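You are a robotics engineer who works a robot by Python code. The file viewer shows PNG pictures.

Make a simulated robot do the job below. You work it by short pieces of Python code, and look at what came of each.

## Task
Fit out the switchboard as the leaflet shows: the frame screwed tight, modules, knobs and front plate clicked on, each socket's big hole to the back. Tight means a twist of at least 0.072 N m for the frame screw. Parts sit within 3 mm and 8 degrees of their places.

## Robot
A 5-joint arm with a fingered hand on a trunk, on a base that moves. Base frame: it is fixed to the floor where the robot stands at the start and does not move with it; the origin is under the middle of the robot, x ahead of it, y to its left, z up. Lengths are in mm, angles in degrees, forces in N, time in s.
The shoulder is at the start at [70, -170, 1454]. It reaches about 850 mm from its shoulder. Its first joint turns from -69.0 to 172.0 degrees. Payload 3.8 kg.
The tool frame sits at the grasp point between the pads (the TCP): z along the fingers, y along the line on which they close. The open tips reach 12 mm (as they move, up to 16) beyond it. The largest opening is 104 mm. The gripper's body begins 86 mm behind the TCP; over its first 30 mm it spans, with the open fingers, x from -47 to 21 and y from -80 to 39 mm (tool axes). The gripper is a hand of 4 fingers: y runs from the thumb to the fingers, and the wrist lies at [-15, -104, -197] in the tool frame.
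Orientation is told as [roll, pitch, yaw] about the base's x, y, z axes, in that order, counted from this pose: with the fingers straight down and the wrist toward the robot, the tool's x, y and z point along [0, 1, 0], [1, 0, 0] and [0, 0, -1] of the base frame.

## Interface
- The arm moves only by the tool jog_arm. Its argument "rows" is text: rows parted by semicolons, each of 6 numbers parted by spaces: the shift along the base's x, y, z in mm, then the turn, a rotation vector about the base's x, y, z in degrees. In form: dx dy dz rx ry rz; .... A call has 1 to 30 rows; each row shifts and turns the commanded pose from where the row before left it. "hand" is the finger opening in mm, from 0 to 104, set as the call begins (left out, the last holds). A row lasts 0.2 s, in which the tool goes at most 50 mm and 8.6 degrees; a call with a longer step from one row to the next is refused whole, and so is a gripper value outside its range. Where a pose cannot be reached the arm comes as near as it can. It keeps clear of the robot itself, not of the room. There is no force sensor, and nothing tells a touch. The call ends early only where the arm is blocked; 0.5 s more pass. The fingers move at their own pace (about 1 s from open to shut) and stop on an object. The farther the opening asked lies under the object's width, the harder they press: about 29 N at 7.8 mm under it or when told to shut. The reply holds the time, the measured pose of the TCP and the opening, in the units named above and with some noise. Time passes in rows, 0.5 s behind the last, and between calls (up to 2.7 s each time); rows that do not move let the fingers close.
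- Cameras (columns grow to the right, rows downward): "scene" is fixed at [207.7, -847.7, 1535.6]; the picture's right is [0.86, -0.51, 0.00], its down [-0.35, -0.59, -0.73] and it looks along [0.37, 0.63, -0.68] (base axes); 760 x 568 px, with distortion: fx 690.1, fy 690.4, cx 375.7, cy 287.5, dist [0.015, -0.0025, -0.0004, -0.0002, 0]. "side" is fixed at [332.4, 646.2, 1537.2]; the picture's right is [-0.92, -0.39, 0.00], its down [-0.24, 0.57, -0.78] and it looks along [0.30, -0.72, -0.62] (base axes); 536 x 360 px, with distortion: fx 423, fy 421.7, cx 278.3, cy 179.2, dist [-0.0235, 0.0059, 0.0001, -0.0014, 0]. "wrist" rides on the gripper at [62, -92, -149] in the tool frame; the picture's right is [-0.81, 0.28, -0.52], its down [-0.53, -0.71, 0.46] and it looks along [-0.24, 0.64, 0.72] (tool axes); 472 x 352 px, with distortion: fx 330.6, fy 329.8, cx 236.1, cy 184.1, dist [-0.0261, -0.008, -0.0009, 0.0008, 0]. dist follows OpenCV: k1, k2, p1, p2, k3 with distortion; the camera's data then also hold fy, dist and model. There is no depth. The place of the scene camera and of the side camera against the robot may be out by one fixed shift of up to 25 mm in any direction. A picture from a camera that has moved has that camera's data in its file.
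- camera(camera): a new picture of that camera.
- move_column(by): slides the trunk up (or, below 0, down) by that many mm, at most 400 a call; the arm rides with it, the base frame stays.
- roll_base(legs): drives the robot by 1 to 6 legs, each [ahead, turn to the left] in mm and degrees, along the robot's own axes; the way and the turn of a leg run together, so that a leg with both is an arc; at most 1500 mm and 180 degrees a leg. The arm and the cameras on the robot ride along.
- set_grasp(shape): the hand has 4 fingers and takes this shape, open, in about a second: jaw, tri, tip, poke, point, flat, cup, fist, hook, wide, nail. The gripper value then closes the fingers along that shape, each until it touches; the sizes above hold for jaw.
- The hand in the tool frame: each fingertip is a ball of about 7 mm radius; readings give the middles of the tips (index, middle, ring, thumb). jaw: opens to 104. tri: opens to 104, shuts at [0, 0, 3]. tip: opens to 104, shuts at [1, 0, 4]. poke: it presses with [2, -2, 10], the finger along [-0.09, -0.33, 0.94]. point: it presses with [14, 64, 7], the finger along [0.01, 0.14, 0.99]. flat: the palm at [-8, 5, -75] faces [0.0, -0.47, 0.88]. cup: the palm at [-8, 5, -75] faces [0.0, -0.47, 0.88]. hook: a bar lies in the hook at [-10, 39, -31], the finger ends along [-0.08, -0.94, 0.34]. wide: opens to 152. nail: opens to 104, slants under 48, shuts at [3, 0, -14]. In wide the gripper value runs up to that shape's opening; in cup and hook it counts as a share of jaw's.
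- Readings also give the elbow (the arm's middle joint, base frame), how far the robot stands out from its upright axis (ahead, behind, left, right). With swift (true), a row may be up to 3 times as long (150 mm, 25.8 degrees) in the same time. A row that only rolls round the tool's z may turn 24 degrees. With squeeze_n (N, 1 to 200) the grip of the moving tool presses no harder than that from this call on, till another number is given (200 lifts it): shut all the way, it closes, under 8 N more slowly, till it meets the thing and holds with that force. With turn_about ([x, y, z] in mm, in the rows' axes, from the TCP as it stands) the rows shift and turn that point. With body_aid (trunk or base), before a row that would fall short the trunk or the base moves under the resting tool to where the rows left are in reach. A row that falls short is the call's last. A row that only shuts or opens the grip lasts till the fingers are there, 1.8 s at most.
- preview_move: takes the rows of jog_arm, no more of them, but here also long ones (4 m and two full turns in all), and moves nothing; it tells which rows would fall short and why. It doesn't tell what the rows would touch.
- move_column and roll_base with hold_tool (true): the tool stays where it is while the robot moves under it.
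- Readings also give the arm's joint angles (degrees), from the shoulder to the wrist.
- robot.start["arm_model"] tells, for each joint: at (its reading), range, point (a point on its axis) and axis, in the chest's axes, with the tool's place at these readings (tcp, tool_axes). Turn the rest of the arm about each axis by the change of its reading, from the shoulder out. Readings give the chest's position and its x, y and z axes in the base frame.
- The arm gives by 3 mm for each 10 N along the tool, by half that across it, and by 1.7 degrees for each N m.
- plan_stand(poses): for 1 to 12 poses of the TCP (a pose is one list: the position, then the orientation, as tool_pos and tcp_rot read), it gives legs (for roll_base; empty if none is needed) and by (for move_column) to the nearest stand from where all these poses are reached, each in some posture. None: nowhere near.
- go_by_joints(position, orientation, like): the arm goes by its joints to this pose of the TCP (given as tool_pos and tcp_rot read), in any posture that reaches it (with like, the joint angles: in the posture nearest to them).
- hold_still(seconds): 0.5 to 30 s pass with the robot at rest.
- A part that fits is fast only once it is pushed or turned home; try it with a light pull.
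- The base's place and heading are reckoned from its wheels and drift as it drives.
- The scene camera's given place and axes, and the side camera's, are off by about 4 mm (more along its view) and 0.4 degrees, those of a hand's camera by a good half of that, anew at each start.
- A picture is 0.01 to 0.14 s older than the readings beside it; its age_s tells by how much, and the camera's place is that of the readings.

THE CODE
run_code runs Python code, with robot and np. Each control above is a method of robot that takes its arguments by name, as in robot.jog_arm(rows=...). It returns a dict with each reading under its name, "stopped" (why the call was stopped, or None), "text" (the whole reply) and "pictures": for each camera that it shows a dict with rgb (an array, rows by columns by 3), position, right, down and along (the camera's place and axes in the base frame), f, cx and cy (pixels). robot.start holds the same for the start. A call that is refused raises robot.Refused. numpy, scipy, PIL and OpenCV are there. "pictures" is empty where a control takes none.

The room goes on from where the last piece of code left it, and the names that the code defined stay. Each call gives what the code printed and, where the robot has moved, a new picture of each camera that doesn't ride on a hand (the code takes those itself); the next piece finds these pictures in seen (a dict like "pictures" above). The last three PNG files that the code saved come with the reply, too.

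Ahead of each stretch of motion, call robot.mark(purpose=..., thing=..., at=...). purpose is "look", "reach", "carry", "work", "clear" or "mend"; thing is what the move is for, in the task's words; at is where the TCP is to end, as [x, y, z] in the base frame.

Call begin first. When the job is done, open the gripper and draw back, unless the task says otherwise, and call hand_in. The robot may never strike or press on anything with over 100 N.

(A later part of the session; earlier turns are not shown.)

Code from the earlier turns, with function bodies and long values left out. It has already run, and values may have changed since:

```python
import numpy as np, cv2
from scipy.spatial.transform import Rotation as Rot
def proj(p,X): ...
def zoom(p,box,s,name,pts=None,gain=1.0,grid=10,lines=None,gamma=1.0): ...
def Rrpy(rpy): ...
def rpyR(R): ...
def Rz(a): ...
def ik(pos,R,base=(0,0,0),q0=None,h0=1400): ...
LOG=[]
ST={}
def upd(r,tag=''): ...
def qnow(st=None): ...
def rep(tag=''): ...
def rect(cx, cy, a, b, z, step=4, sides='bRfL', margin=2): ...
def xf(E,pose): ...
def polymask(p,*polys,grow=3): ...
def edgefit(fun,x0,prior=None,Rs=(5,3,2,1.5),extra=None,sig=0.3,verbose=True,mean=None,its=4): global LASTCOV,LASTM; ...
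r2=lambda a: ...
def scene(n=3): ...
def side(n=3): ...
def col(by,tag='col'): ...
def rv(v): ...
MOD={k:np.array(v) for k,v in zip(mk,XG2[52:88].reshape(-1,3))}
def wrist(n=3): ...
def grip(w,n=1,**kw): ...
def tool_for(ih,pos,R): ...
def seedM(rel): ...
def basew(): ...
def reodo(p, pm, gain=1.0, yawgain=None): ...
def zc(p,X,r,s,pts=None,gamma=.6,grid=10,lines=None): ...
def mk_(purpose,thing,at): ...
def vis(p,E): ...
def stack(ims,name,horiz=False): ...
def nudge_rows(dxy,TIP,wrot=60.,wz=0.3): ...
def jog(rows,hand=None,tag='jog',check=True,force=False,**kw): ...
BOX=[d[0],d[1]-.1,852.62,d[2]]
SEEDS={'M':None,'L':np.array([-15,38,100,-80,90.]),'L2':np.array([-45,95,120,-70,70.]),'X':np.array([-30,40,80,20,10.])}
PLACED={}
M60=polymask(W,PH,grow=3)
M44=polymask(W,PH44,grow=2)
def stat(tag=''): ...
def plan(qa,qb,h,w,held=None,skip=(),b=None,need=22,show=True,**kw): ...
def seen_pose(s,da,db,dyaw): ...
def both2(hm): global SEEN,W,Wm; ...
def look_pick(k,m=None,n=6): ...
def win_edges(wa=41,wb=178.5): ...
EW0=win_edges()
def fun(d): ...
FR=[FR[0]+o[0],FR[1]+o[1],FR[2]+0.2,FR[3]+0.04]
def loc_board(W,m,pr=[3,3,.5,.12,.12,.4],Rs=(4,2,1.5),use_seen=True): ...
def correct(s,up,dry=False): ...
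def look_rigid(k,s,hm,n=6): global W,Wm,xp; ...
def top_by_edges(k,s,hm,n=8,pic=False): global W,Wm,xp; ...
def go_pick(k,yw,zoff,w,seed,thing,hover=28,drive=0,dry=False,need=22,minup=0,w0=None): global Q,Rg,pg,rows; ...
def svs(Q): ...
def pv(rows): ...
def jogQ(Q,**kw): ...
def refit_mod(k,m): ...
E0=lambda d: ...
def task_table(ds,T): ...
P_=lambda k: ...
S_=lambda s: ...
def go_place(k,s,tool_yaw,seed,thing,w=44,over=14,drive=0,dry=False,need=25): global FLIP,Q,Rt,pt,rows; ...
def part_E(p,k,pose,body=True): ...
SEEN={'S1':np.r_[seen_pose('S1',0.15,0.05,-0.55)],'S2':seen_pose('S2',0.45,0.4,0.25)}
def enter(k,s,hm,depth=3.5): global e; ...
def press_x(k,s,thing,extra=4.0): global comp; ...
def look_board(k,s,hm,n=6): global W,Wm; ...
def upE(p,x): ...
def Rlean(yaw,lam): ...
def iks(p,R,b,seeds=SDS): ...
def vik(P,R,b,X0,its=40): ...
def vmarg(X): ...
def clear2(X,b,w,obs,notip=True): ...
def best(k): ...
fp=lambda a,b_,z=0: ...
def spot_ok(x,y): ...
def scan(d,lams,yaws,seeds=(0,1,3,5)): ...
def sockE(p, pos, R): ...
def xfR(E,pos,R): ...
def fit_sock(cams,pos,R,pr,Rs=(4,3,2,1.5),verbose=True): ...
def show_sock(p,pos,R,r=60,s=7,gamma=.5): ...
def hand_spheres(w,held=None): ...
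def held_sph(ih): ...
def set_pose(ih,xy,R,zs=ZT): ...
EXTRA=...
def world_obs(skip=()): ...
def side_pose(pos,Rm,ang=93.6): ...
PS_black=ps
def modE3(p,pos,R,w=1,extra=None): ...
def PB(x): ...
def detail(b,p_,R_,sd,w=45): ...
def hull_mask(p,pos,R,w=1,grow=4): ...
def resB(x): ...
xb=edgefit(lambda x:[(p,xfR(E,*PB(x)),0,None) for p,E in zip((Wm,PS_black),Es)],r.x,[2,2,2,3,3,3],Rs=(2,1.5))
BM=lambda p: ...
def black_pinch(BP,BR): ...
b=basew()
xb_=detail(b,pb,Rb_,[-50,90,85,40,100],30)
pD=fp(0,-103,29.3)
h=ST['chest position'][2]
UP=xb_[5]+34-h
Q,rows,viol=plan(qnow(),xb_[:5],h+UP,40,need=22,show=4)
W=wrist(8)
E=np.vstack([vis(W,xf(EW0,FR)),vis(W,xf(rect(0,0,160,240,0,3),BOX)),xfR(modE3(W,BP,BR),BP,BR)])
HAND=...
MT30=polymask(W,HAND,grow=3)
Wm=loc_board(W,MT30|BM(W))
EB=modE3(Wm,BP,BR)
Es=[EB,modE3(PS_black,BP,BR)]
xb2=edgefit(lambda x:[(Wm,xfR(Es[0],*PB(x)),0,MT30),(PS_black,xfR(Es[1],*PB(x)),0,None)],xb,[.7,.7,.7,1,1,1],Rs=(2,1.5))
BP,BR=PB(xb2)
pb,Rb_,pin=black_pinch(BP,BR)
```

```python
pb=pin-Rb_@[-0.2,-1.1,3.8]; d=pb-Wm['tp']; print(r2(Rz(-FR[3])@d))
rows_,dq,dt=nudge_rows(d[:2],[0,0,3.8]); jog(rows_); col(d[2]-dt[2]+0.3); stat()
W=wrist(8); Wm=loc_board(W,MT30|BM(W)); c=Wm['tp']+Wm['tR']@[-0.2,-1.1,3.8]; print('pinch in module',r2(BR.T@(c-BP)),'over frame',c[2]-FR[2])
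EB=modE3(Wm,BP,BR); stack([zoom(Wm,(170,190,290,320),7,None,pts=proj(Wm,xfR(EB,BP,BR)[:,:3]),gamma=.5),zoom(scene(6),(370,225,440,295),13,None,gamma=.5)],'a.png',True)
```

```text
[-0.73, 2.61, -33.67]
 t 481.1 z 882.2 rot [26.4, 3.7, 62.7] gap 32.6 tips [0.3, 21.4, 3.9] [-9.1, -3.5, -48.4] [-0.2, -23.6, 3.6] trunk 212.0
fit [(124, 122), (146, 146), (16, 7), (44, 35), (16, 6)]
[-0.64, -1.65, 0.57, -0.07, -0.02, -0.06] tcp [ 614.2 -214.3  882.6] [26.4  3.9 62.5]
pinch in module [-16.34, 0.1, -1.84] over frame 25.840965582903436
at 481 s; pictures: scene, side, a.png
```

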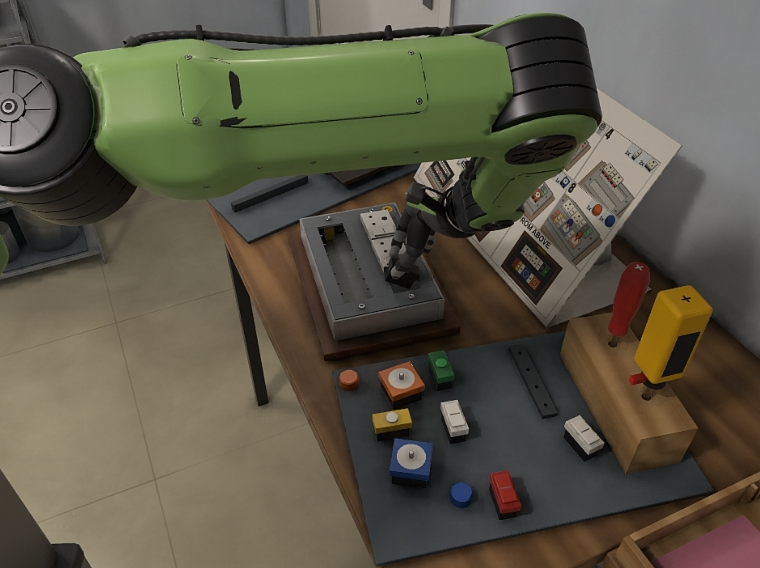

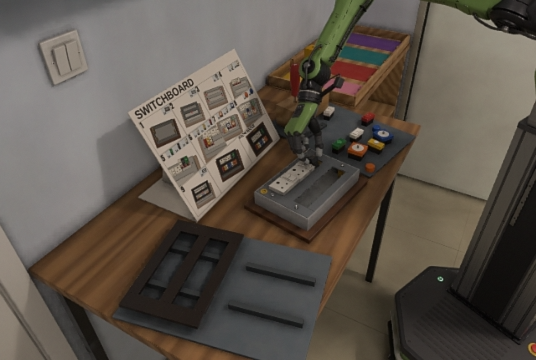

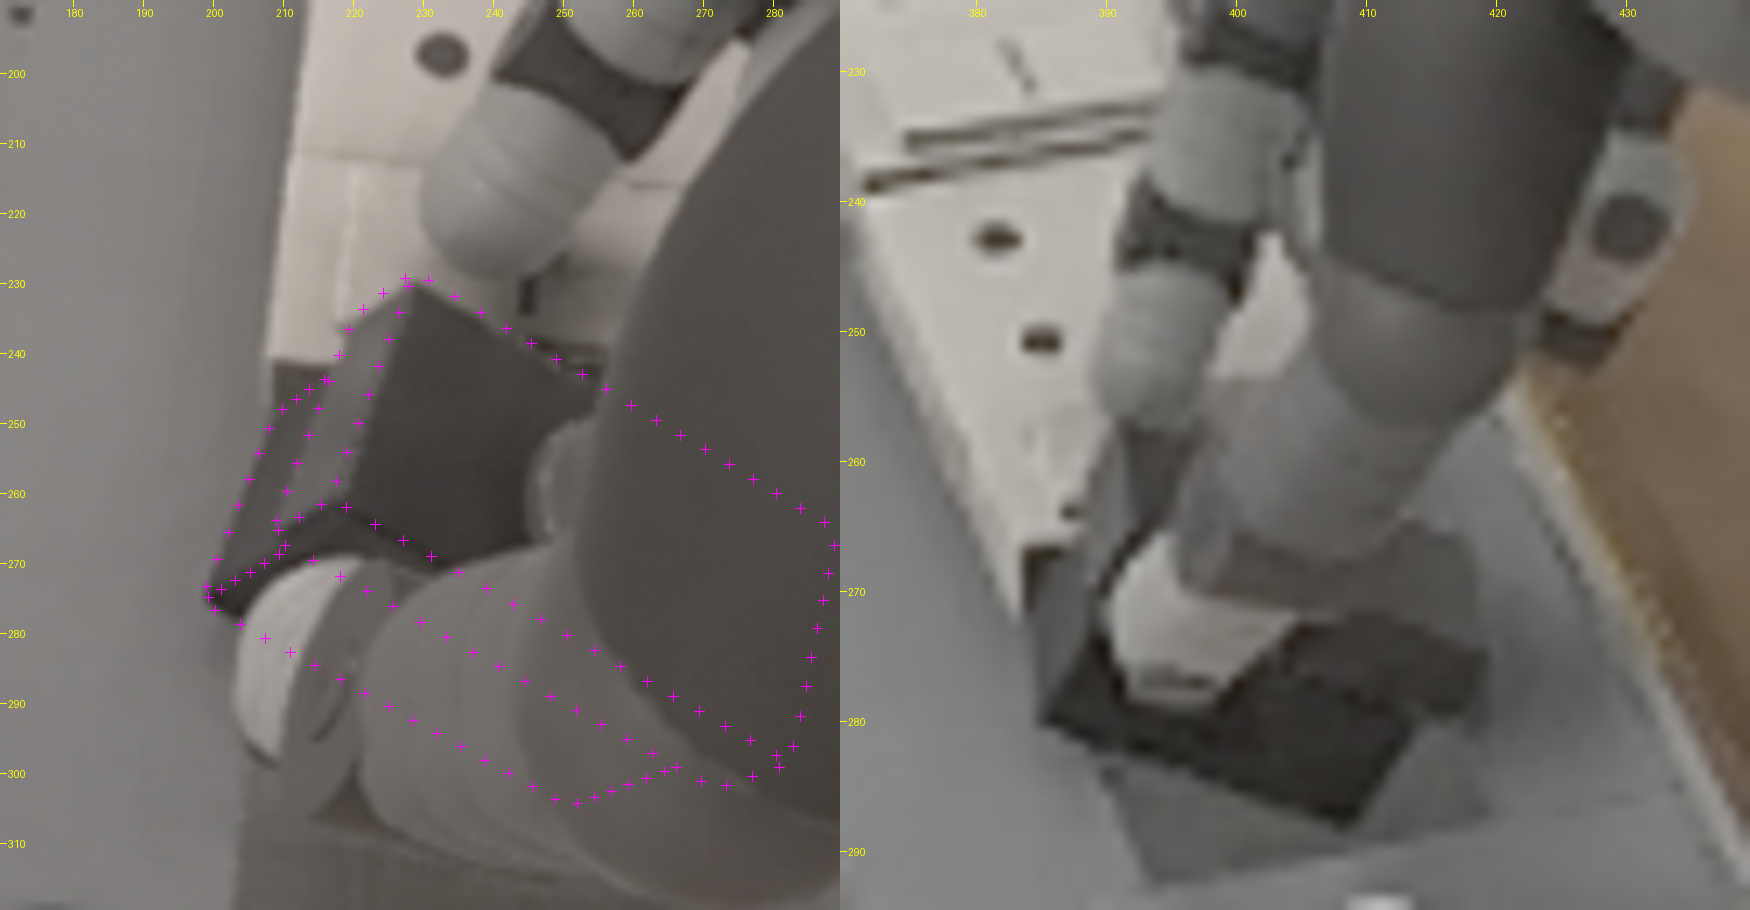

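```python
col(-2); grip(0,1,squeeze_n=7); grip(0,1,squeeze_n=14)
W=wrist(8); MT22=MT30|polymask(W,[(226,222),(232,236),(246,238),(258,222),(258,258),(220,258),(204,270),(203,290)][:4],[(258,256),(220,259),(207,268),(202,288),(258,300)],grow=2)
Wm=loc_board(W,MT22|BM(W)); EB=modE3(Wm,BP,BR); ps=scene(6)
stack([zoom(Wm,(170,190,290,320),7,None,pts=proj(Wm,xfR(EB,BP,BR)[:,:3]),gamma=.5),zoom(ps,(370,225,440,295),13,None,gamma=.5,pts=proj(ps,xfR(modE3(ps,BP,BR),BP,BR)[:,:3]))],'a.png',True)
```

```text
grip 0 gap 14.9 tips [[1.8, 12.4, 4.2], [-8.0, -2.7, -53.0], [-25.1, -7.1, -61.3], [0.0, -19.4, 2.5]] t 484.1
grip 0 gap 15.2 tips [[0.7, 11.7, 4.0], [-9.2, -2.3, -58.2], [-25.1, -5.1, -65.3], [0.0, -19.4, 2.5]] t 484.8
fit [(127, 125), (146, 146), (15, 5), (44, 36), (16, 6)]
[0.18, -0.26, 0.44, -0.05, -0.02, 0.02] tcp [ 614.1 -213.8  881.2] [26.4  3.8 62.5]
at 485 s; pictures: scene, side, a.png
```

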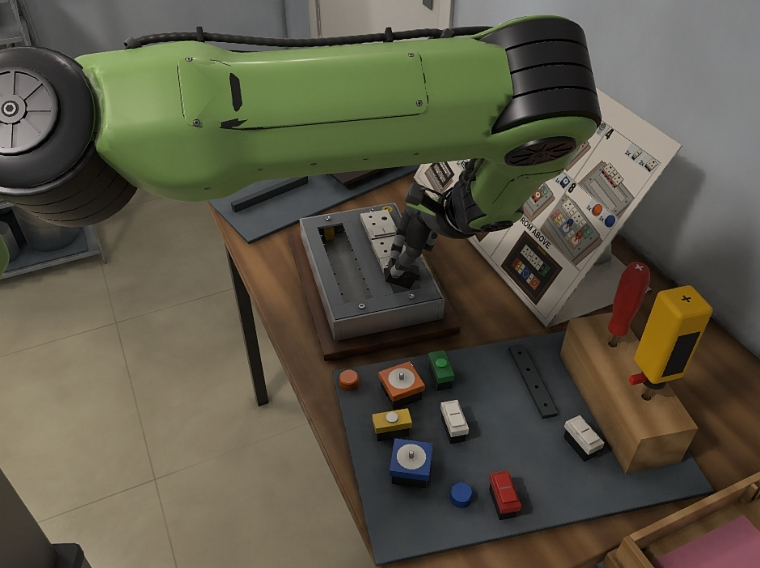

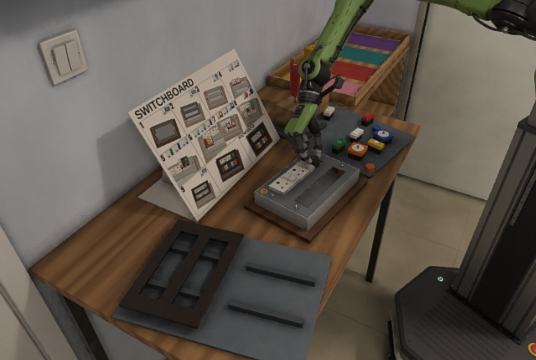

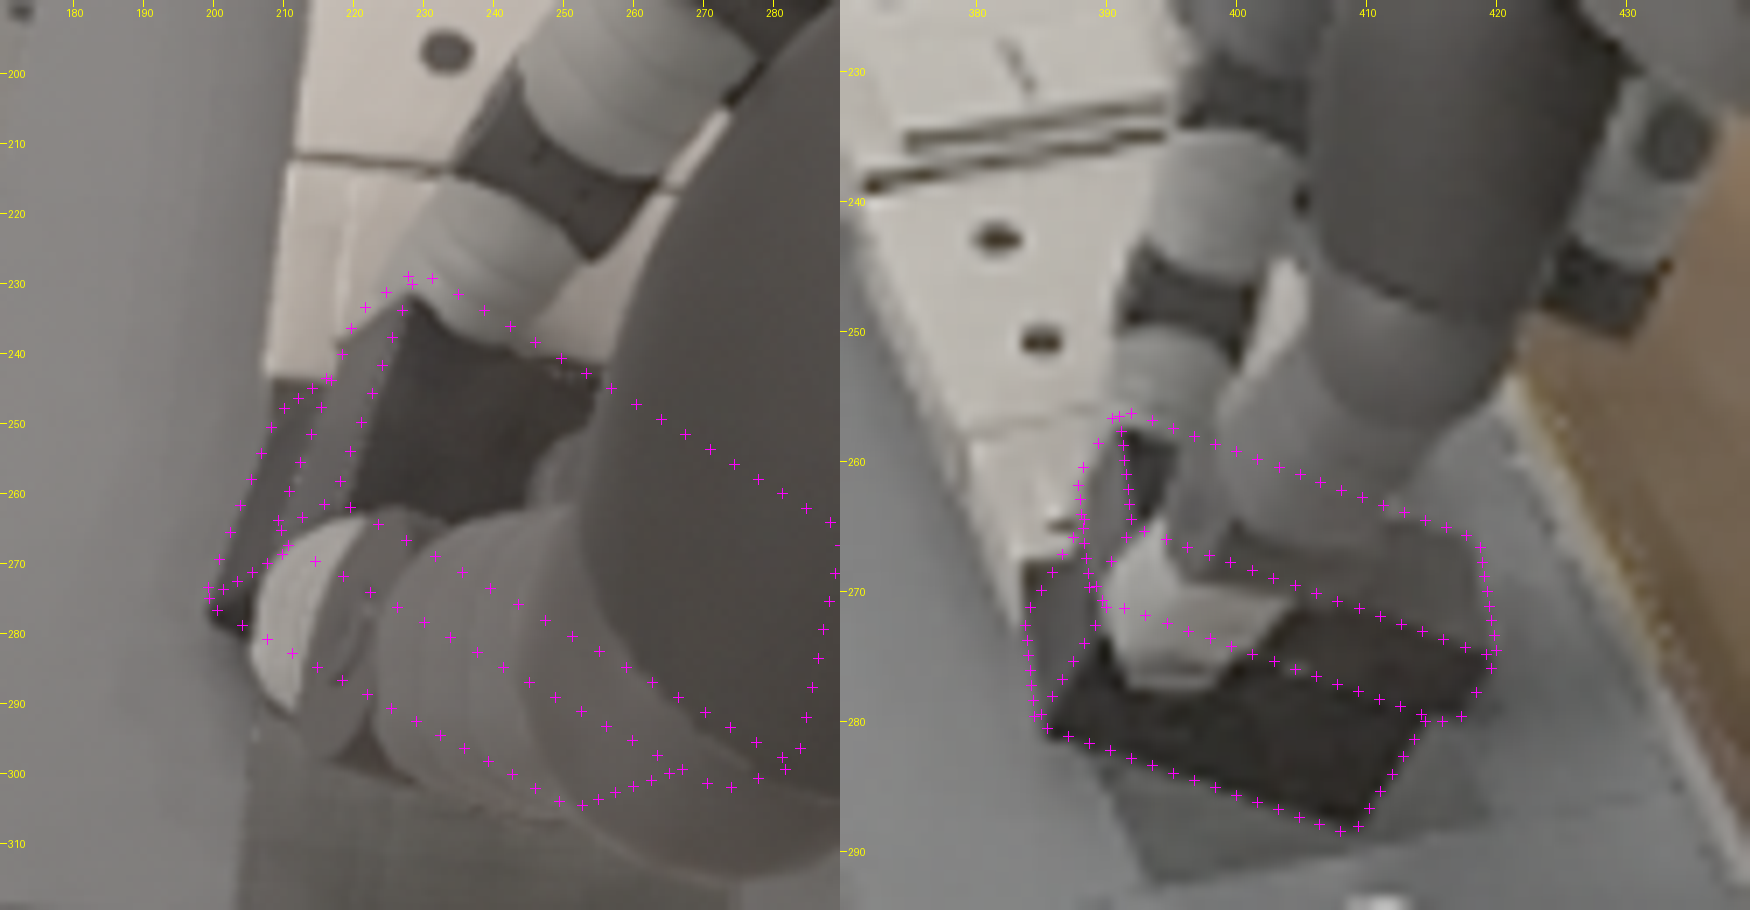

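```python
BP2=BP+Rz(FR[3])@[0,-1.3,0]; IHB=(Wm['tR'].T@(BP2-Wm['tp']),Wm['tR'].T@BR)
robot.mark(**mk_('mend','black module (lift it out and stand it upright on the frame)',fp(-16,-103,29)))
col(42); stat()
W=wrist(8); pos,Rm=W['tp']+W['tR']@IHB[0],W['tR']@IHB[1]; Wm=loc_board(W,MT22|hull_mask(W,pos,Rm,grow=8)); pos,Rm=Wm['tp']+Wm['tR']@IHB[0],Wm['tR']@IHB[1]; ps=scene(8); pd=side(8)
stack([zoom(Wm,(170,190,290,320),5,None,pts=proj(Wm,xfR(modE3(Wm,pos,Rm),pos,Rm)[:,:3]),gamma=.5),zc(ps,pos,35,10,gamma=.5,pts=xfR(modE3(ps,pos,Rm),pos,Rm)[:,:3]),zc(pd,pos,25,13,gamma=.5,pts=xfR(modE3(pd,pos,Rm),pos,Rm)[:,:3])],'a.png',True)
```

```text
t 485.9 z 920.1 rot [26.5, 3.9, 62.7] gap 15.4 tips [0.7, 11.7, 4.0] [-9.0, -1.9, -59.6] [-1.0, -20.7, 2.9] trunk 172.0
fit [(130, 129), (133, 133), (8, 7), (37, 33), (4, 0)]
[-0.1, -0.72, 0.55, 0.0, -0.07, -0.01] tcp [ 613.8 -215.   921.1] [26.4  4.  62.5]
at 486 s; pictures: scene, side, a.png
```

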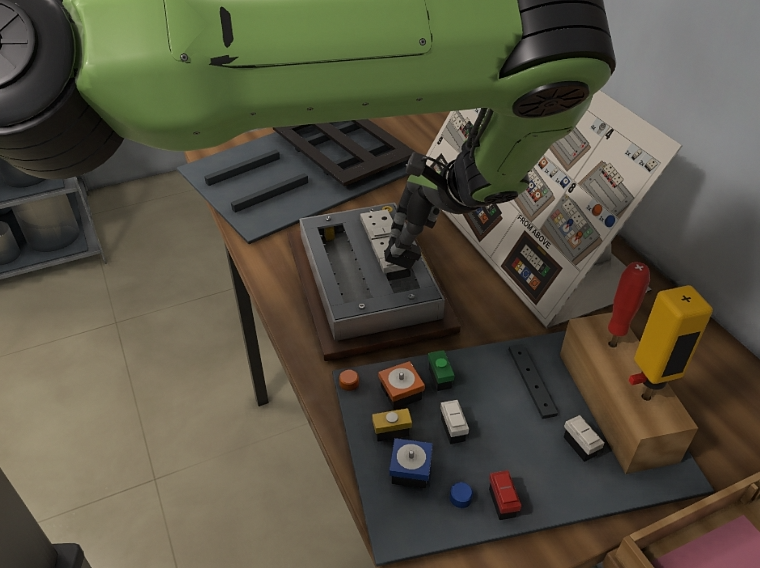

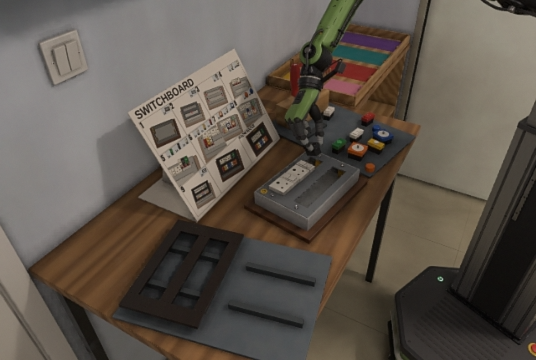

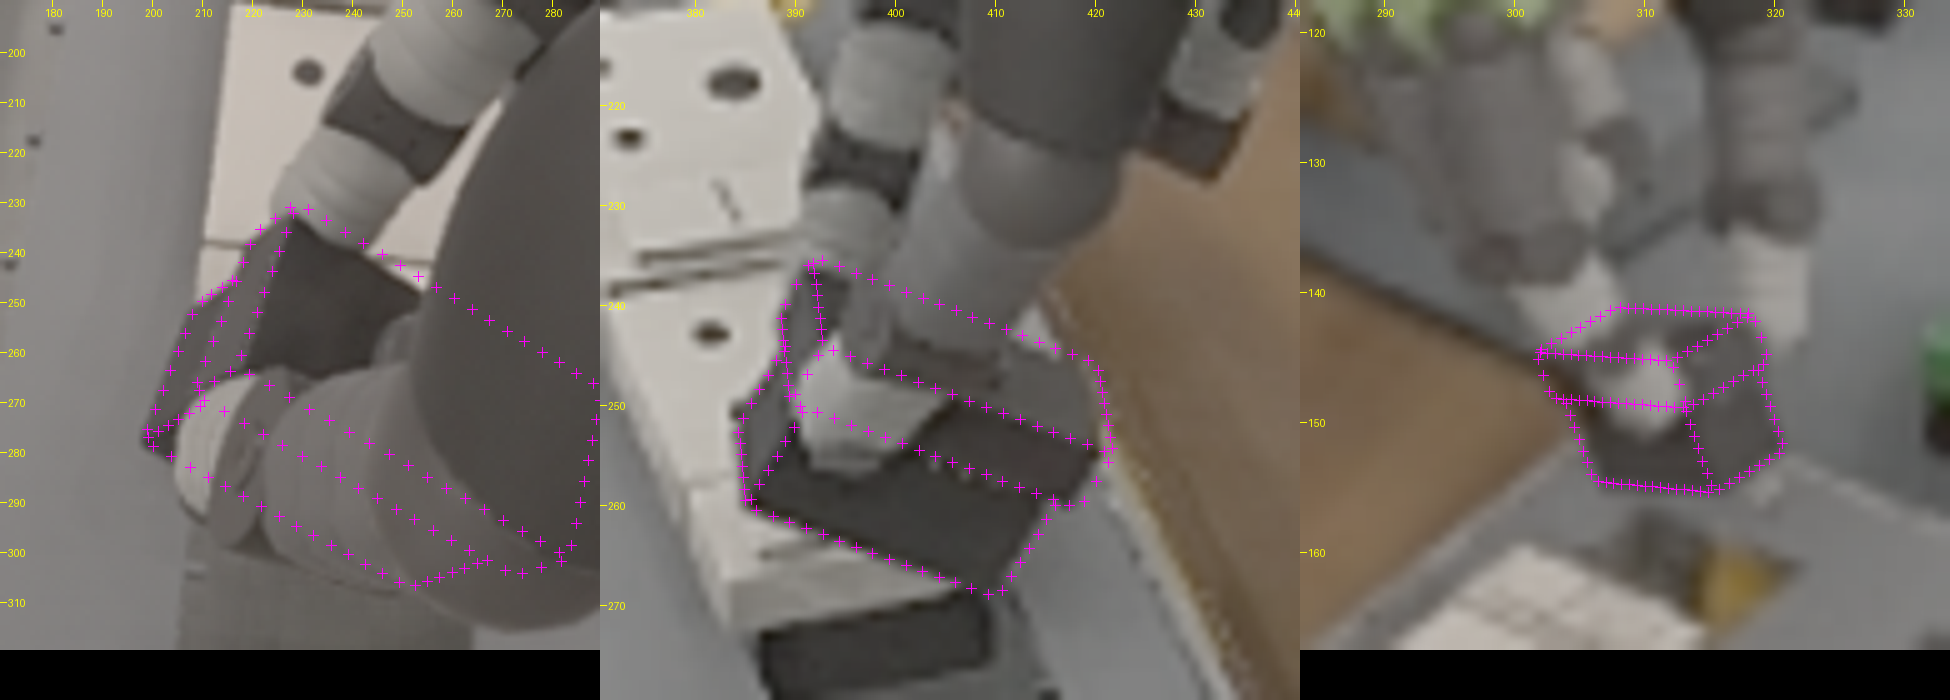

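```python
def fit_mod3(cams,pos,R,pr,w=1,Rs=(3,2,1.5)):
    pos=np.array(pos,float); c0=np.array([0,0,-14.]); Es=[modE3(p,pos,R,w) for p,m in cams]
    def P(d): Rn=rv(d[3:])@R; return pos+R@c0+d[:3]-Rn@c0,Rn
    d=edgefit(lambda d:[(p,xfR(E,*P(d)),0,m) for (p,m),E in zip(cams,Es)],np.zeros(6),pr,Rs=Rs); print('d',r2(d),'sd',r2(np.sqrt(np.diag(LASTCOV)))); return P(d)
ms=polymask(ps,[(390,225),(418,225),(418,243),(410,248),(399,257),(390,256)],grow=1); md=polymask(pd,[(298,135),(325,135),(324,145),(313,151),(305,151),(305,144)],grow=1)
pos,Rm=fit_mod3([(Wm,MT22),(ps,ms),(pd,md)],pos,Rm,[1,1,1,2,2,2],Rs=(2,1.5)); IHB=(Wm['tR'].T@(pos-Wm['tp']),Wm['tR'].T@Rm); print(r2(IHB[0]),r2(IHB[1]))
reodo(W,Wm,.6,.2)
EXTRA[:]=[e for e in EXTRA if e[0]!='blackloose']; obs=world_obs()
for dy in (0,10,20):
    pD,RD=tool_for(IHB,fp(0,-98,29.3),Rz(FR[3]+dy)); xd=detail(basew(),pD,RD,[-50,90,85,10,90],22); detail(basew(),fp(0,-98,30),Rrpy([0,0,FR[3]+dy]),SEEDS['L'],52)
```

```text
fit [(30, 18), (67, 54), (40, 33)]
d [-0.54, 0.51, -0.51, -1.27, 0.98, 1.02] sd [0.08, 0.14, 0.14, 0.61, 0.4, 0.31]
[-16.19, -2.43, 1.3] [[-1.0, -0.0, 0.0], [-0.0, 1.0, 0.04], [-0.0, 0.04, -1.0]]
[  52. -353.   61.] [ -52.   84.  111.  -12.   73. 1335.] 0.0 m14 ['upper 254 driver', 'fore 170 orange-shaft', 'wrist 112 box', 'cam 164 orange-shaft'] [[0.01, 0.09, -0.17, 0.17, 0.09, -0.09], [0.03, 0.21, 0.12, -0.12, 0.21, -0.85]]
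[  52. -353.   61.] [ -16.   39.  119.  -98.   89. 1330.] 0.0 m17 ['upper 162 blue-shaft', 'fore 170 blue-shaft', 'wrist 110 box', 'cam 154 box'] [[0.05, -0.01, -0.32, 0.28, -0.03, 1.1], [0.23, -0.05, 0.11, -0.29, -0.16, -1.25]]
[  52. -353.   61.] [ -54.   87.  107.   -2.   68. 1334.] 0.0 m12 ['upper 259 driver', 'fore 171 orange-shaft', 'wrist 112 box', 'cam 158 orange-shaft'] [[0.02, 0.08, -0.18, 0.18, 0.08, -0.14], [0.05, 0.18, 0.11, -0.11, 0.18, -0.76]]
[  52. -353.   61.] [ -20.   39.  117.  -87.   83. 1353.] 0.0 m27 ['upper 193 blue-shaft', 'fore 171 box', 'wrist 110 box', 'cam 155 box'] [[0.07, -0.03, -0.33, 0.27, -0.05, 1.09], [0.21, -0.08, 0.08, -0.24, -0.15, -0.92]]
[  52. -353.   61.] [ -55.   91.  104.    7.   63. 1331.] 0.0 m11 ['upper 263 driver', 'fore 165 reddriver', 'wrist 111 box', 'cam 154 orange-shaft'] [[0.03, 0.07, -0.18, 0.18, 0.07, -0.19], [0.06, 0.15, 0.09, -0.09, 0.16, -0.69]]
[  52. -353.   61.] [ -23.   39.  113.  -75.   77. 1378.] 0.0 m31 ['upper 225 blue-shaft', 'fore 172 box', 'wrist 110 box', 'cam 155 box'] [[0.11, -0.05, -0.35, 0.27, -0.09, 1.15], [0.19, -0.09, 0.05, -0.2, -0.15, -0.63]]
at 486 s; pictures: none, as the robot has not moved
```

```python
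pD,RD=tool_for(IHB,fp(0,-98,29.3),Rz(FR[3]+10)); xd,e=ik(pD,RD,basew(),[-54,87,107,-2,68],1334)
Cb=np.array([[sx*17.5,sy*6,z] for sx in(-1,0,1) for sy in(-1,1) for z in(-5,-24.3)]); hb=np.c_[Cb@IHB[1].T+IHB[0],np.full(len(Cb),6.5)]
h=ST['chest position'][2]; UP=xd[5]+22-h; print(UP)
Q,rows,viol=plan(qnow(),xd[:5],h+UP,20,held=hb,need=20,show=3); assert viol<4
col(UP); jogQ(Q); rep()
W=wrist(8); pos,Rm=W['tp']+W['tR']@IHB[0],W['tR']@IHB[1]; Wm=loc_board(W,MT22|hull_mask(W,pos,Rm,grow=6)); pos,Rm=Wm['tp']+Wm['tR']@IHB[0],Wm['tR']@IHB[1]; ps=scene(8); pd=side(8)
print(r2((pos-FR[:3])@Rz(FR[3])),r2(Rm[:,2]))
stack([zoom(Wm,(170,190,290,320),5,None,pts=proj(Wm,xfR(modE3(Wm,pos,Rm),pos,Rm)[:,:3]),gamma=.5),zc(ps,pos,35,10,gamma=.5,pts=xfR(modE3(ps,pos,Rm),pos,Rm)[:,:3]),zc(pd,pos,25,13,gamma=.5,pts=xfR(modE3(pd,pos,Rm),pos,Rm)[:,:3])],'a.png',True)
```

```text
40.100837662768754
plan cost 1.4 viol 0.0 rows 7 maxstep 19 mm 7.2 deg 8.2 joint
   0 [ 614. -214.  963.] tilt 27 [-51.  97.  91.  20. 113.] 53 held W4
   1 [ 613. -215.  958.] tilt 23 [-52.  98.  92.  18. 109.] 50 held W4
   2 [ 610. -217.  951.] tilt 19 [-52.  98.  94.  15. 103.] 45 held W4
   3 [ 605. -220.  942.] tilt 13 [-53.  98.  97.  11.  96.] 40 held W4
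   6 [ 570. -239.  913.] tilt 2 [-54.  90. 105.   0.  73.] 27 held box
   7 [ 559. -245.  906.] tilt 2 [-54.  87. 107.  -2.  68.] 21 held box
 t 488.9 tcp [557.1, -242.8, 905.9] [0.0, -2.6, 85.8] gap 15.5 q [-53.9  87.2 107.3  -2.2  67.8] h 1356.0 base [  50.1 -352.9   61.6] model err [ 1.2 -0.3  0.5] [0.2, 0.08, -0.13] 
fit [(67, 67), (149, 149), (0, 0), (0, 0), (0, 0)]
[-0.24, -0.29, 0.32, -0.08, -0.03, 0.02] tcp [ 557.6 -245.2  905.9] [-0.  -2.4 85.6]
[-1.38, -98.48, 51.22] [-0.0, -0.0, 1.0]
at 489 s; pictures: scene, side, a.png
```

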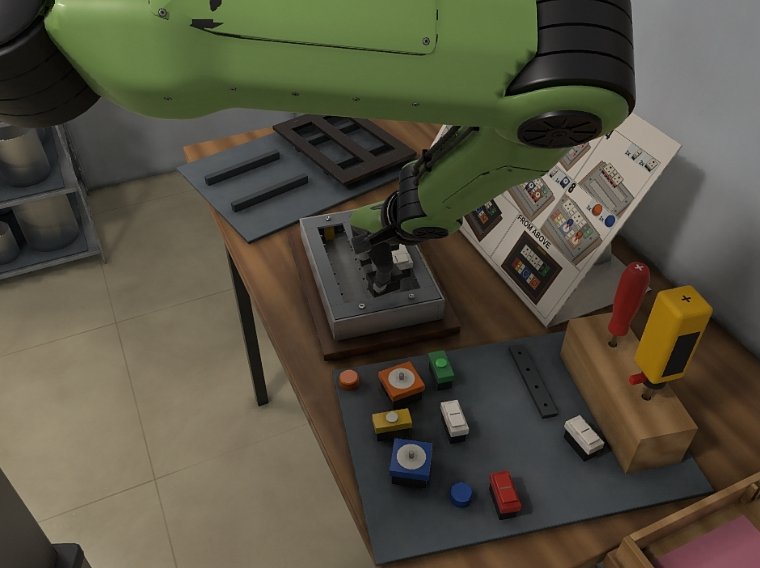

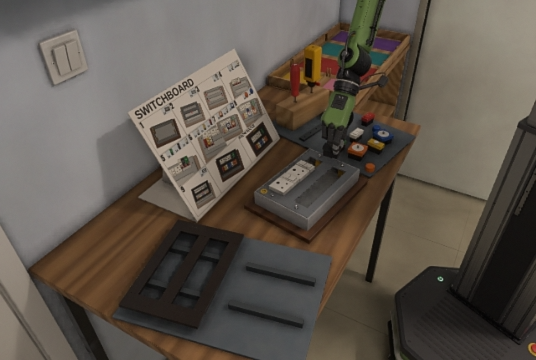

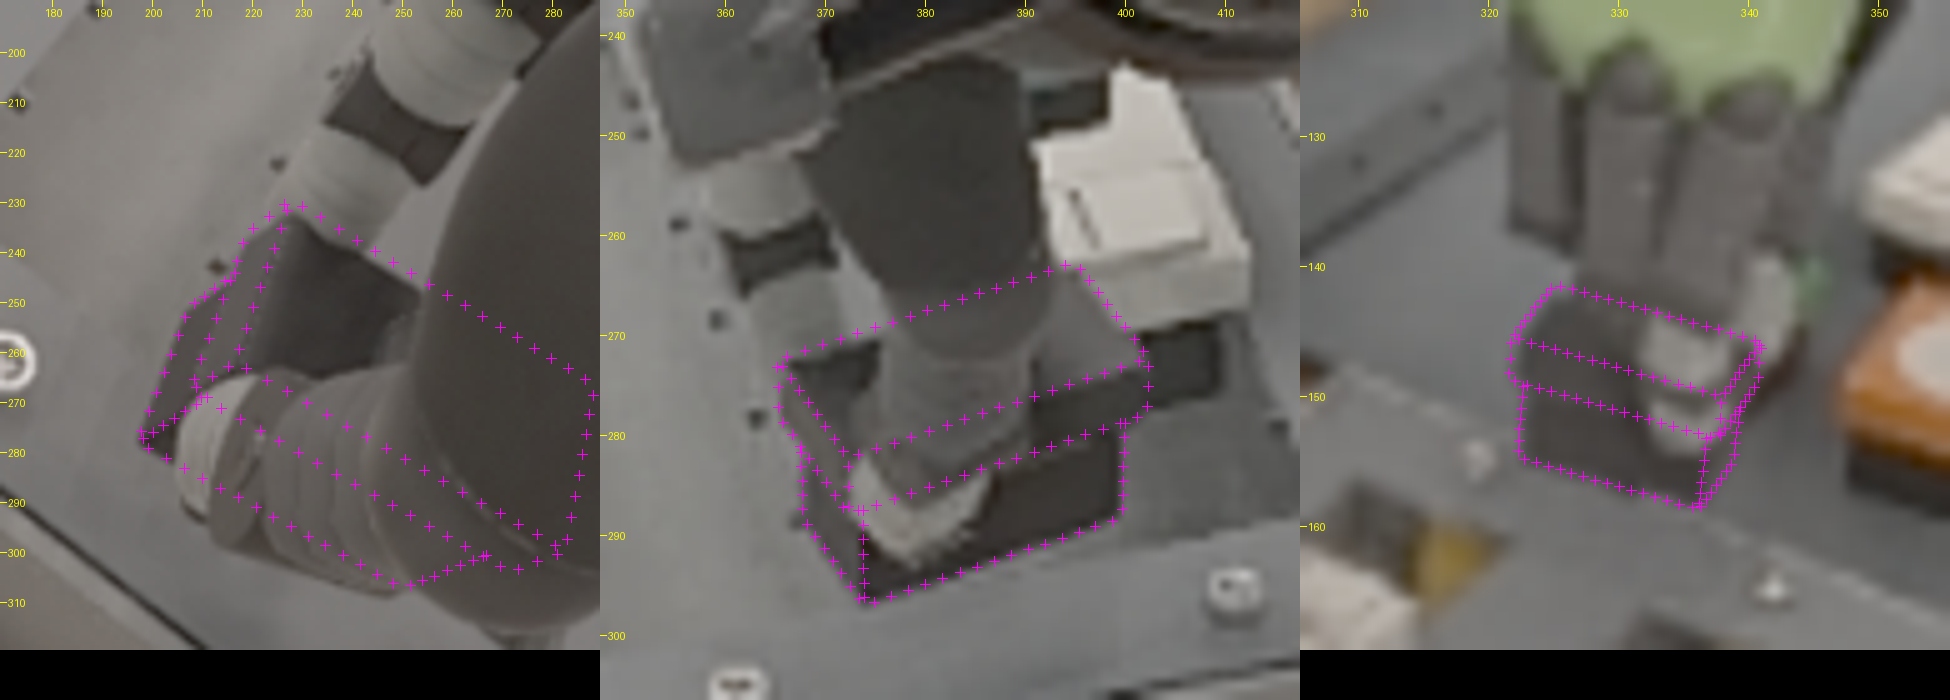

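```python
col(-22.6); stat(); grip(36,1,squeeze_n=7)
W=wrist(8); pos0=pos-[0,0,pos[2]-FR[2]-29.3]; Wm=loc_board(W,MT30|M44|hull_mask(W,pos0,Rm,grow=6)); ps=scene(8); pd=side(8)
R0_=Rz(np.degrees(np.arctan2(Rm[1,0],Rm[0,0])))
pos,Rm=fit_mod3([(Wm,MT30|M44),(ps,polymask(ps,[(360,250),(392,250),(392,290),(385,312),(370,312),(368,290)],grow=1))],pos0,R0_,[2,2,.1,.1,.1,3]); ywB=np.degrees(np.arctan2(Rm[1,0],Rm[0,0])); print(r2((pos-FR[:3])@Rz(FR[3])),ywB)
stack([zoom(Wm,(170,190,290,320),5,None,pts=proj(Wm,xfR(modE3(Wm,pos,Rm),pos,Rm)[:,:3]),gamma=.5),zc(ps,pos,35,10,gamma=.5,pts=xfR(modE3(ps,pos,Rm),pos,Rm)[:,:3]),zc(pd,pos,25,13,gamma=.5,pts=xfR(modE3(pd,pos,Rm),pos,Rm)[:,:3])],'a.png',True)
BPOS,BROT=pos,Rm
Rg=Rrpy([0,0,ywB]); pg=pos+[0,0,0.3]+Rg@[-.2,1.2,0]; xg=detail(basew(),pg,Rg,SEEDS['L'],54)
EXTRA.append(('blackup',pos-[0,0,13],np.array([22.5,11,16.5]),ywB))
h=ST['chest position'][2]; UP=xg[5]+36-h; print(UP)
Q,rows,viol=plan(qnow(),xg[:5],h+UP,50,need=22,show=True)
```

```text
t 489.9 z 884.4 rot [0.1, -2.5, 85.9] gap 14.4 tips [1.1, 10.5, 4.3] [-9.0, -1.9, -59.6] [0.5, -18.6, 3.0] trunk 154.0
grip 36 gap 36.1 tips [[0.7, 25.2, 3.0], [-9.1, -3.8, -48.2], [-24.9, -6.9, -56.3], [0.1, -25.3, 2.3]] t 491.4
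fit [(62, 62), (141, 139), (0, 0), (0, 0), (0, 0)]
[-0.34, -0.14, 0.08, -0.06, 0.02, -0.02] tcp [ 558.2 -245.5  883.2] [ 0.1 -2.4 85.6]
fit [(36, 24), (35, 33)]
d [0.98, 0.82, 0.01, -0.0, 0.03, 2.05] sd [0.07, 0.14, 0.1, 0.1, 0.09, 0.27]
[-0.63, -97.43, 29.31] -2.5168622921548893
[  52. -352.   61.] [ -21.   40.  116.  -84.   82. 1359.] 0.0 m28 ['upper 201 blue-shaft', 'fore 170 box', 'wrist 110 box', 'cam 154 box'] [[0.08, -0.03, -0.33, 0.27, -0.06, 1.09], [0.2, -0.08, 0.07, -0.23, -0.15, -0.85]]
62.546190134472
plan cost 2.5 viol 0.0 rows 14 maxstep 3 mm 7.8 deg 7.1 joint
   0 [ 558. -244.  945.] tilt 2 [-54.  87. 107.  -2.  68.] 48 tip blackup
   1 [ 560. -244.  942.] tilt 3 [-53.  85. 108.  -6.  69.] 46 tip blackup
   2 [ 561. -245.  940.] tilt 4 [-52.  82. 110. -10.  69.] 43 tip blackup
   3 [ 563. -245.  937.] tilt 4 [-50.  78. 111. -16.  70.] 40 tip blackup
   4 [ 565. -246.  935.] tilt 5 [-48.  74. 113. -22.  72.] 37 tip blackup
   5 [ 567. -247.  932.] tilt 6 [-46.  70. 114. -28.  73.] 34 tip blackup
   6 [ 569. -247.  930.] tilt 6 [-44.  65. 115. -35.  74.] 31 tip blackup
   7 [ 571. -248.  928.] tilt 6 [-41.  61. 117. -42.  75.] 29 tip blackup
   8 [ 573. -249.  926.] tilt 6 [-38.  57. 117. -49.  76.] 26 tip blackup
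   9 [ 574. -249.  924.] tilt 5 [-35.  53. 118. -56.  77.] 25 tip blackup
   10 [ 575. -249.  923.] tilt 5 [-32.  49. 118. -63.  78.] 23 tip blackup
   11 [ 576. -249.  921.] tilt 4 [-28.  46. 118. -69.  79.] 23 tip blackup
   12 [ 576. -249.  920.] tilt 2 [-25.  43. 117. -75.  80.] 22 tip blackup
   13 [ 576. -248.  919.] tilt 1 [-23.  41. 117. -80.  81.] 22 tip blackup
   14 [ 576. -248.  919.] tilt 0 [-21.  40. 116. -84.  82.] 22 tip blackup
at 491 s; pictures: scene, side, a.png
```

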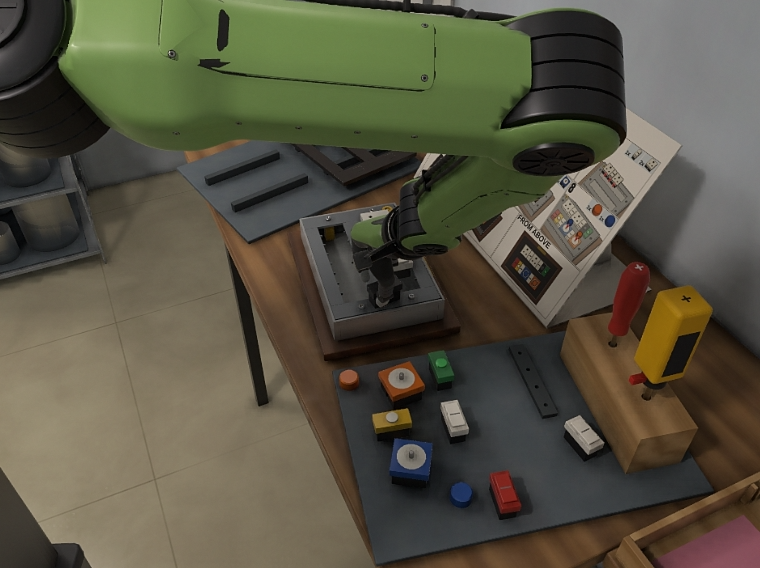

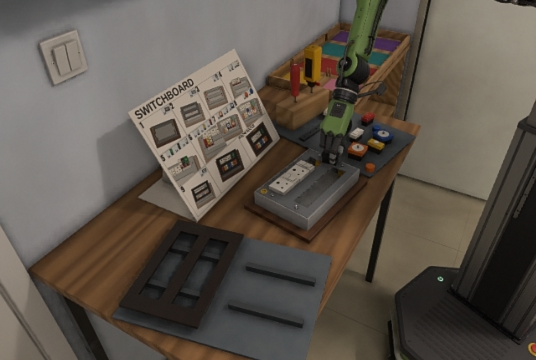

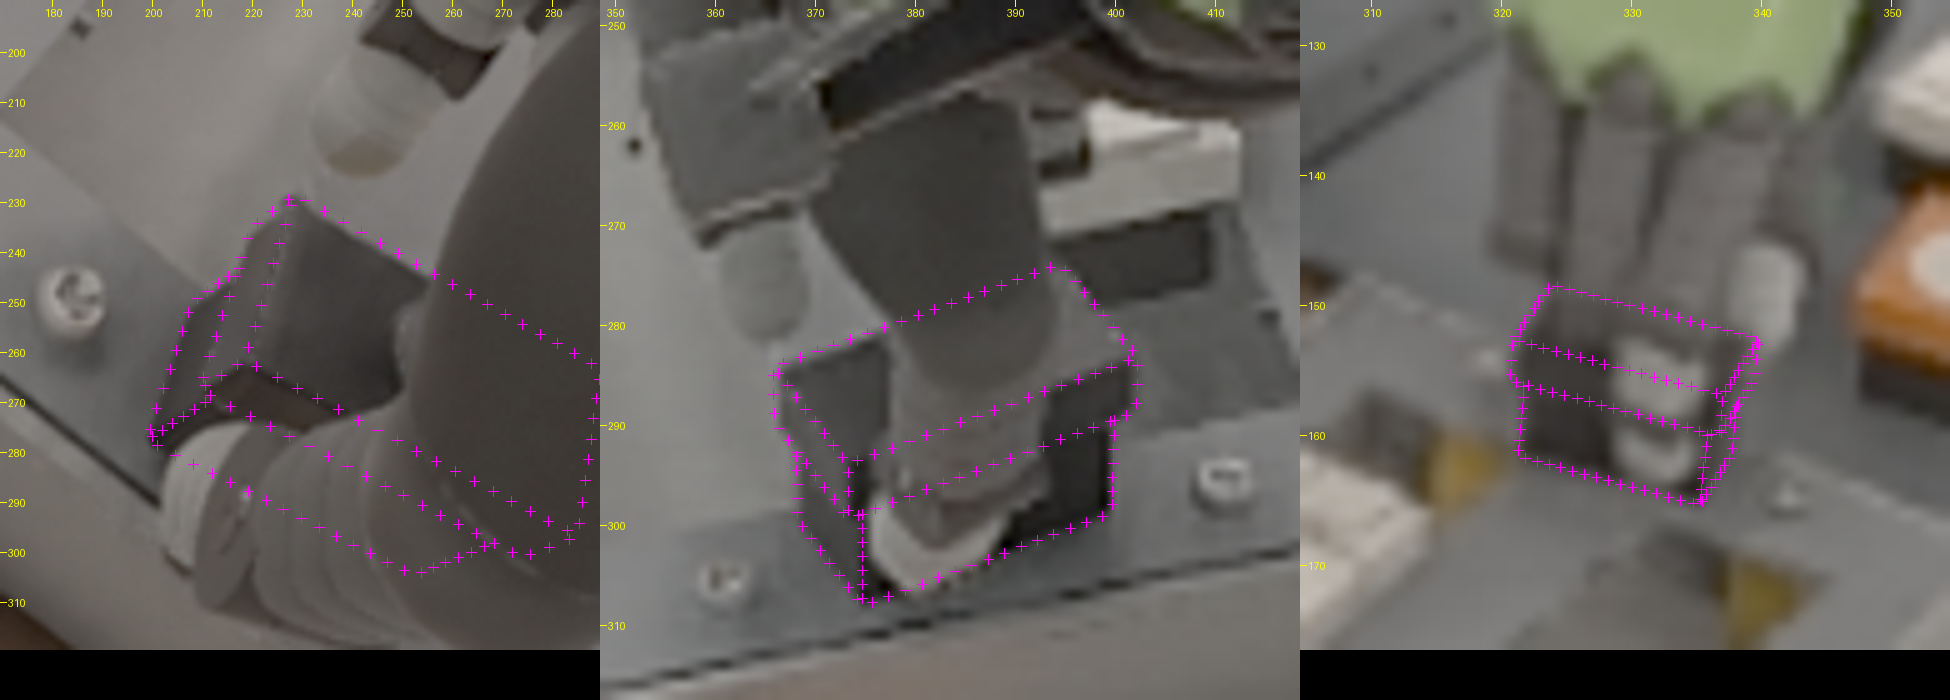

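```python
robot.mark(**mk_('mend','black module (regrip it by its ends)',pg))
col(UP); jogQ(Q,hand=55); rep()
W=wrist(8); MT56=M44|M60|polymask(W,[(300,120),(262,160),(243,185),(232,203),(238,216),(252,216),(285,190)],grow=3)
Wm=loc_board(W,MT56|hull_mask(W,BPOS,BROT,grow=5)); 
pos,Rm=fit_mod3([(Wm,MT56)],BPOS,BROT,[1,1,.1,.1,.1,2]); ywB=np.degrees(np.arctan2(Rm[1,0],Rm[0,0])); print(r2((pos-FR[:3])@Rz(FR[3])),ywB,'off',r2(Wm['tR'].T@(pos-Wm['tp'])),ST['fingertips'])
zoom(Wm,(100,140,320,340),6,'a.png',pts=proj(Wm,xfR(modE3(Wm,pos,Rm),pos,Rm)[:,:3]),gamma=.5,grid=20)
```

```text
t 495.9 tcp [574.3, -247.1, 919.1] [-0.2, 0.2, -2.5] gap 53.7 q [-20.2  39.3 116.  -84.7  81.8] h 1395.5 base [  51.  -353.4   61.6] model err [-0.1 -0.5 -0.6] [-0.02, 0.08, 0.03] 
fit [(79, 76), (112, 111), (13, 10), (48, 41), (48, 17)]
[0.57, 0.16, 0.46, 0.17, -0.17, 0.24] tcp [ 574.9 -249.1  919.3] [-0.   0.1 -2.5]
fit [(100, 85)]
d [-0.31, -1.03, -0.03, 0.03, -0.0, 0.04] sd [0.06, 0.04, 0.1, 0.08, 0.09, 0.13]
[-0.67, -98.51, 29.29] -2.4728961121723745 off [0.06, -0.63, 36.74] [[0.0, 33.6, 3.9], [-8.6, -3.1, -47.3], [-24.9, -6.9, -56.3], [0.0, -35.0, 2.2]]
at 496 s; pictures: scene, side, a.png
```

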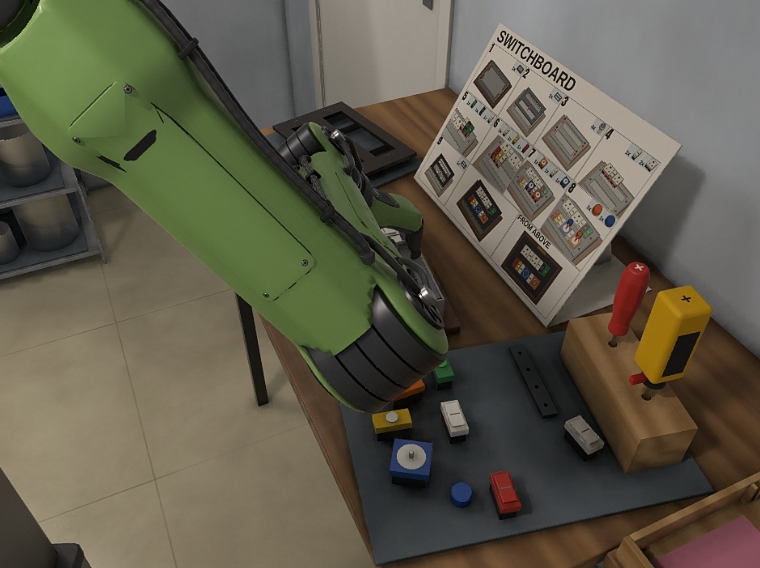

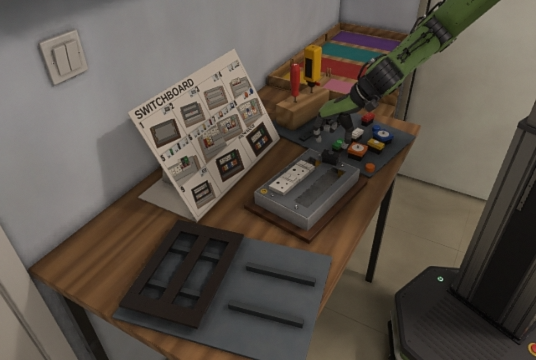

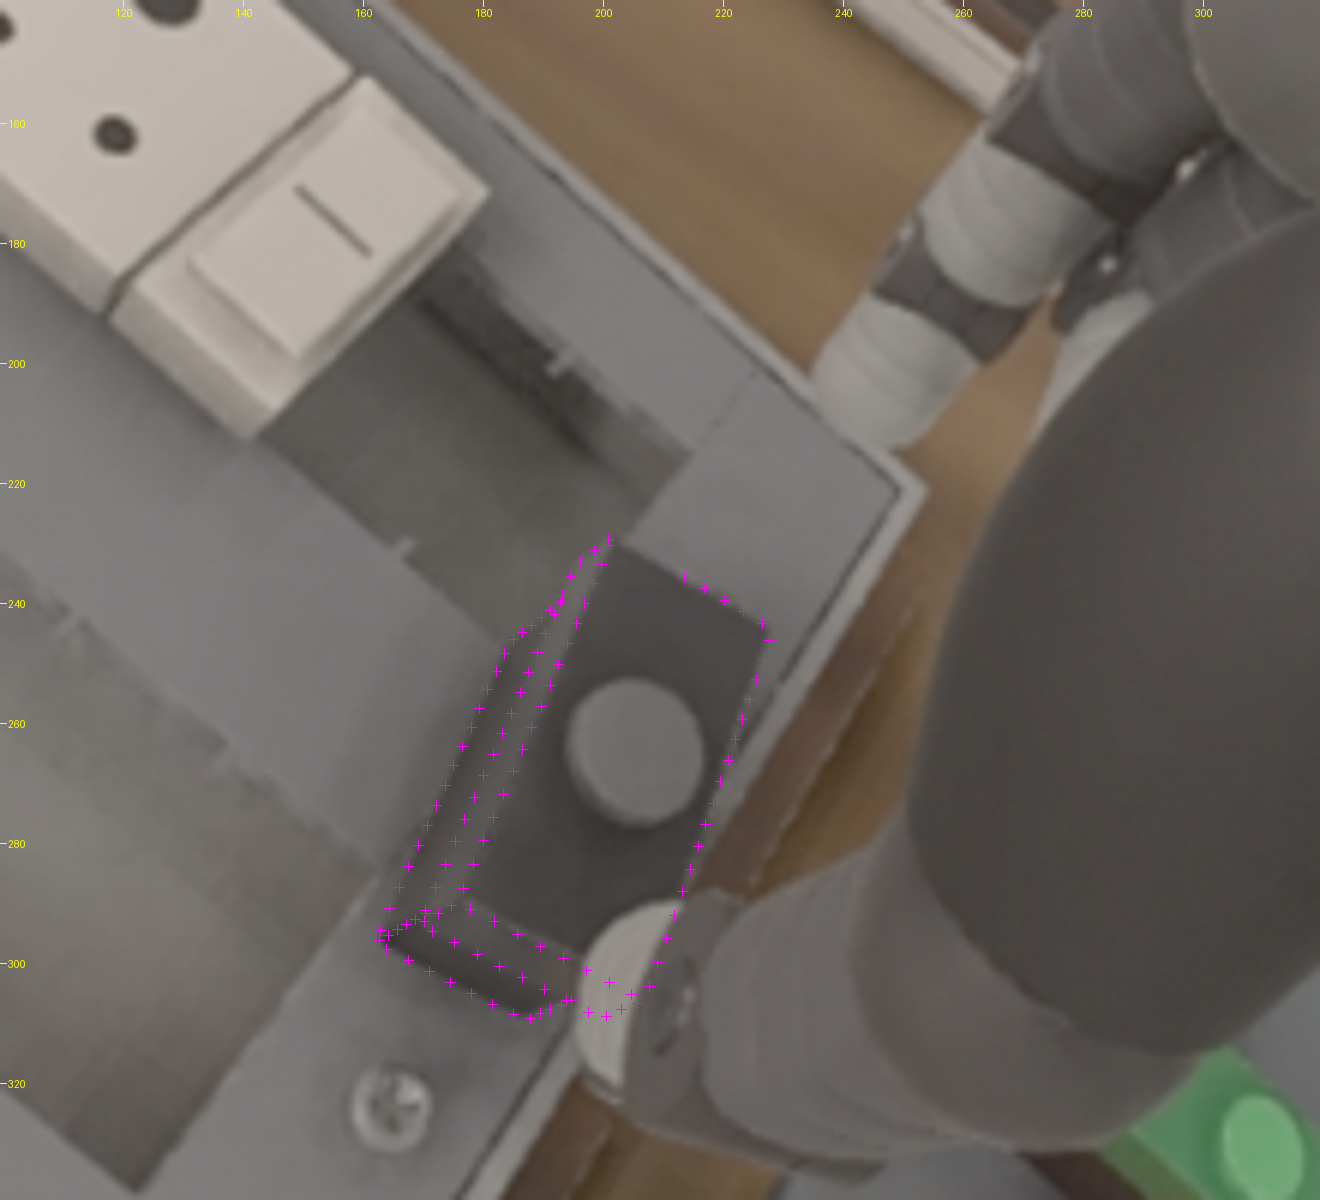

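```python
col(-36.6); W=wrist(5); Wm=loc_board(W,MT56|hull_mask(W,pos,Rm,grow=5)); print('off',r2(Wm['tR'].T@(pos-Wm['tp'])))
off=Wm['tR'].T@(pos-Wm['tp'])
if off[2]>1.3: col(-(off[2]-.2))
grip(0,1,squeeze_n=7); grip(0,1,squeeze_n=11)
W=wrist(8); MT44=polymask(W,[(472,135),(410,120),(350,96),(320,99),(303,118),(285,130),(266,155),(254,170),(246,185),(234,203),(226,215),(232,222),(247,226),(262,214),(256,235),(250,272),(218,277),(204,284),(198,297),(203,314),(228,322),(265,326),(298,310),(358,264),(372,295),(410,352),(472,352)],grow=3)
Wm=loc_board(W,MT44|hull_mask(W,pos,Rm,grow=5)); pos,Rm=fit_mod3([(Wm,MT44)],pos,Rm,[2,2,.3,1.5,1,2]); IH=(Wm['tR'].T@(pos-Wm['tp']),Wm['tR'].T@Rm); print(r2(IH[0]),r2(IH[1]))
zoom(Wm,(150,160,290,330),7,'a.png',pts=proj(Wm,xfR(modE3(Wm,pos,Rm),pos,Rm)[:,:3]),gamma=.5,grid=20)
```

```text
fit [(78, 78), (76, 72), (4, 2), (48, 29), (48, 28)]
[0.15, -0.43, 0.54, 0.08, 0.02, 0.12] tcp [ 574.4 -249.   883.6] [-0.1  0.2 -2.5]
off [-0.05, -0.22, 1.05]
grip 0 gap 40.0 tips [[0.3, 25.6, 3.9], [-9.1, -3.7, -51.1], [-25.2, -6.6, -60.0], [0.7, -29.1, 3.2]] t 498.2
grip 0 gap 36.3 tips [[1.7, 22.8, 3.6], [-9.8, -3.2, -57.4], [-24.4, -4.9, -64.5], [0.0, -25.7, 2.3]] t 498.9
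fit [(82, 82), (80, 74), (3, 2), (48, 31), (48, 24)]
[0.7, 0.02, 1.29, 0.07, 0.05, 0.12] tcp [ 575.  -249.3  883.2] [-0.1  0.3 -2.5]
fit [(60, 56)]
d [0.62, -0.01, -0.1, 0.09, 0.75, 0.31] sd [0.15, 0.1, 0.29, 0.15, 0.29, 0.14]
[0.22, 0.04, 0.74] [[0.01, 1.0, -0.0], [1.0, -0.01, 0.01], [0.01, -0.0, -1.0]]
at 499 s; pictures: scene, side, a.png
```

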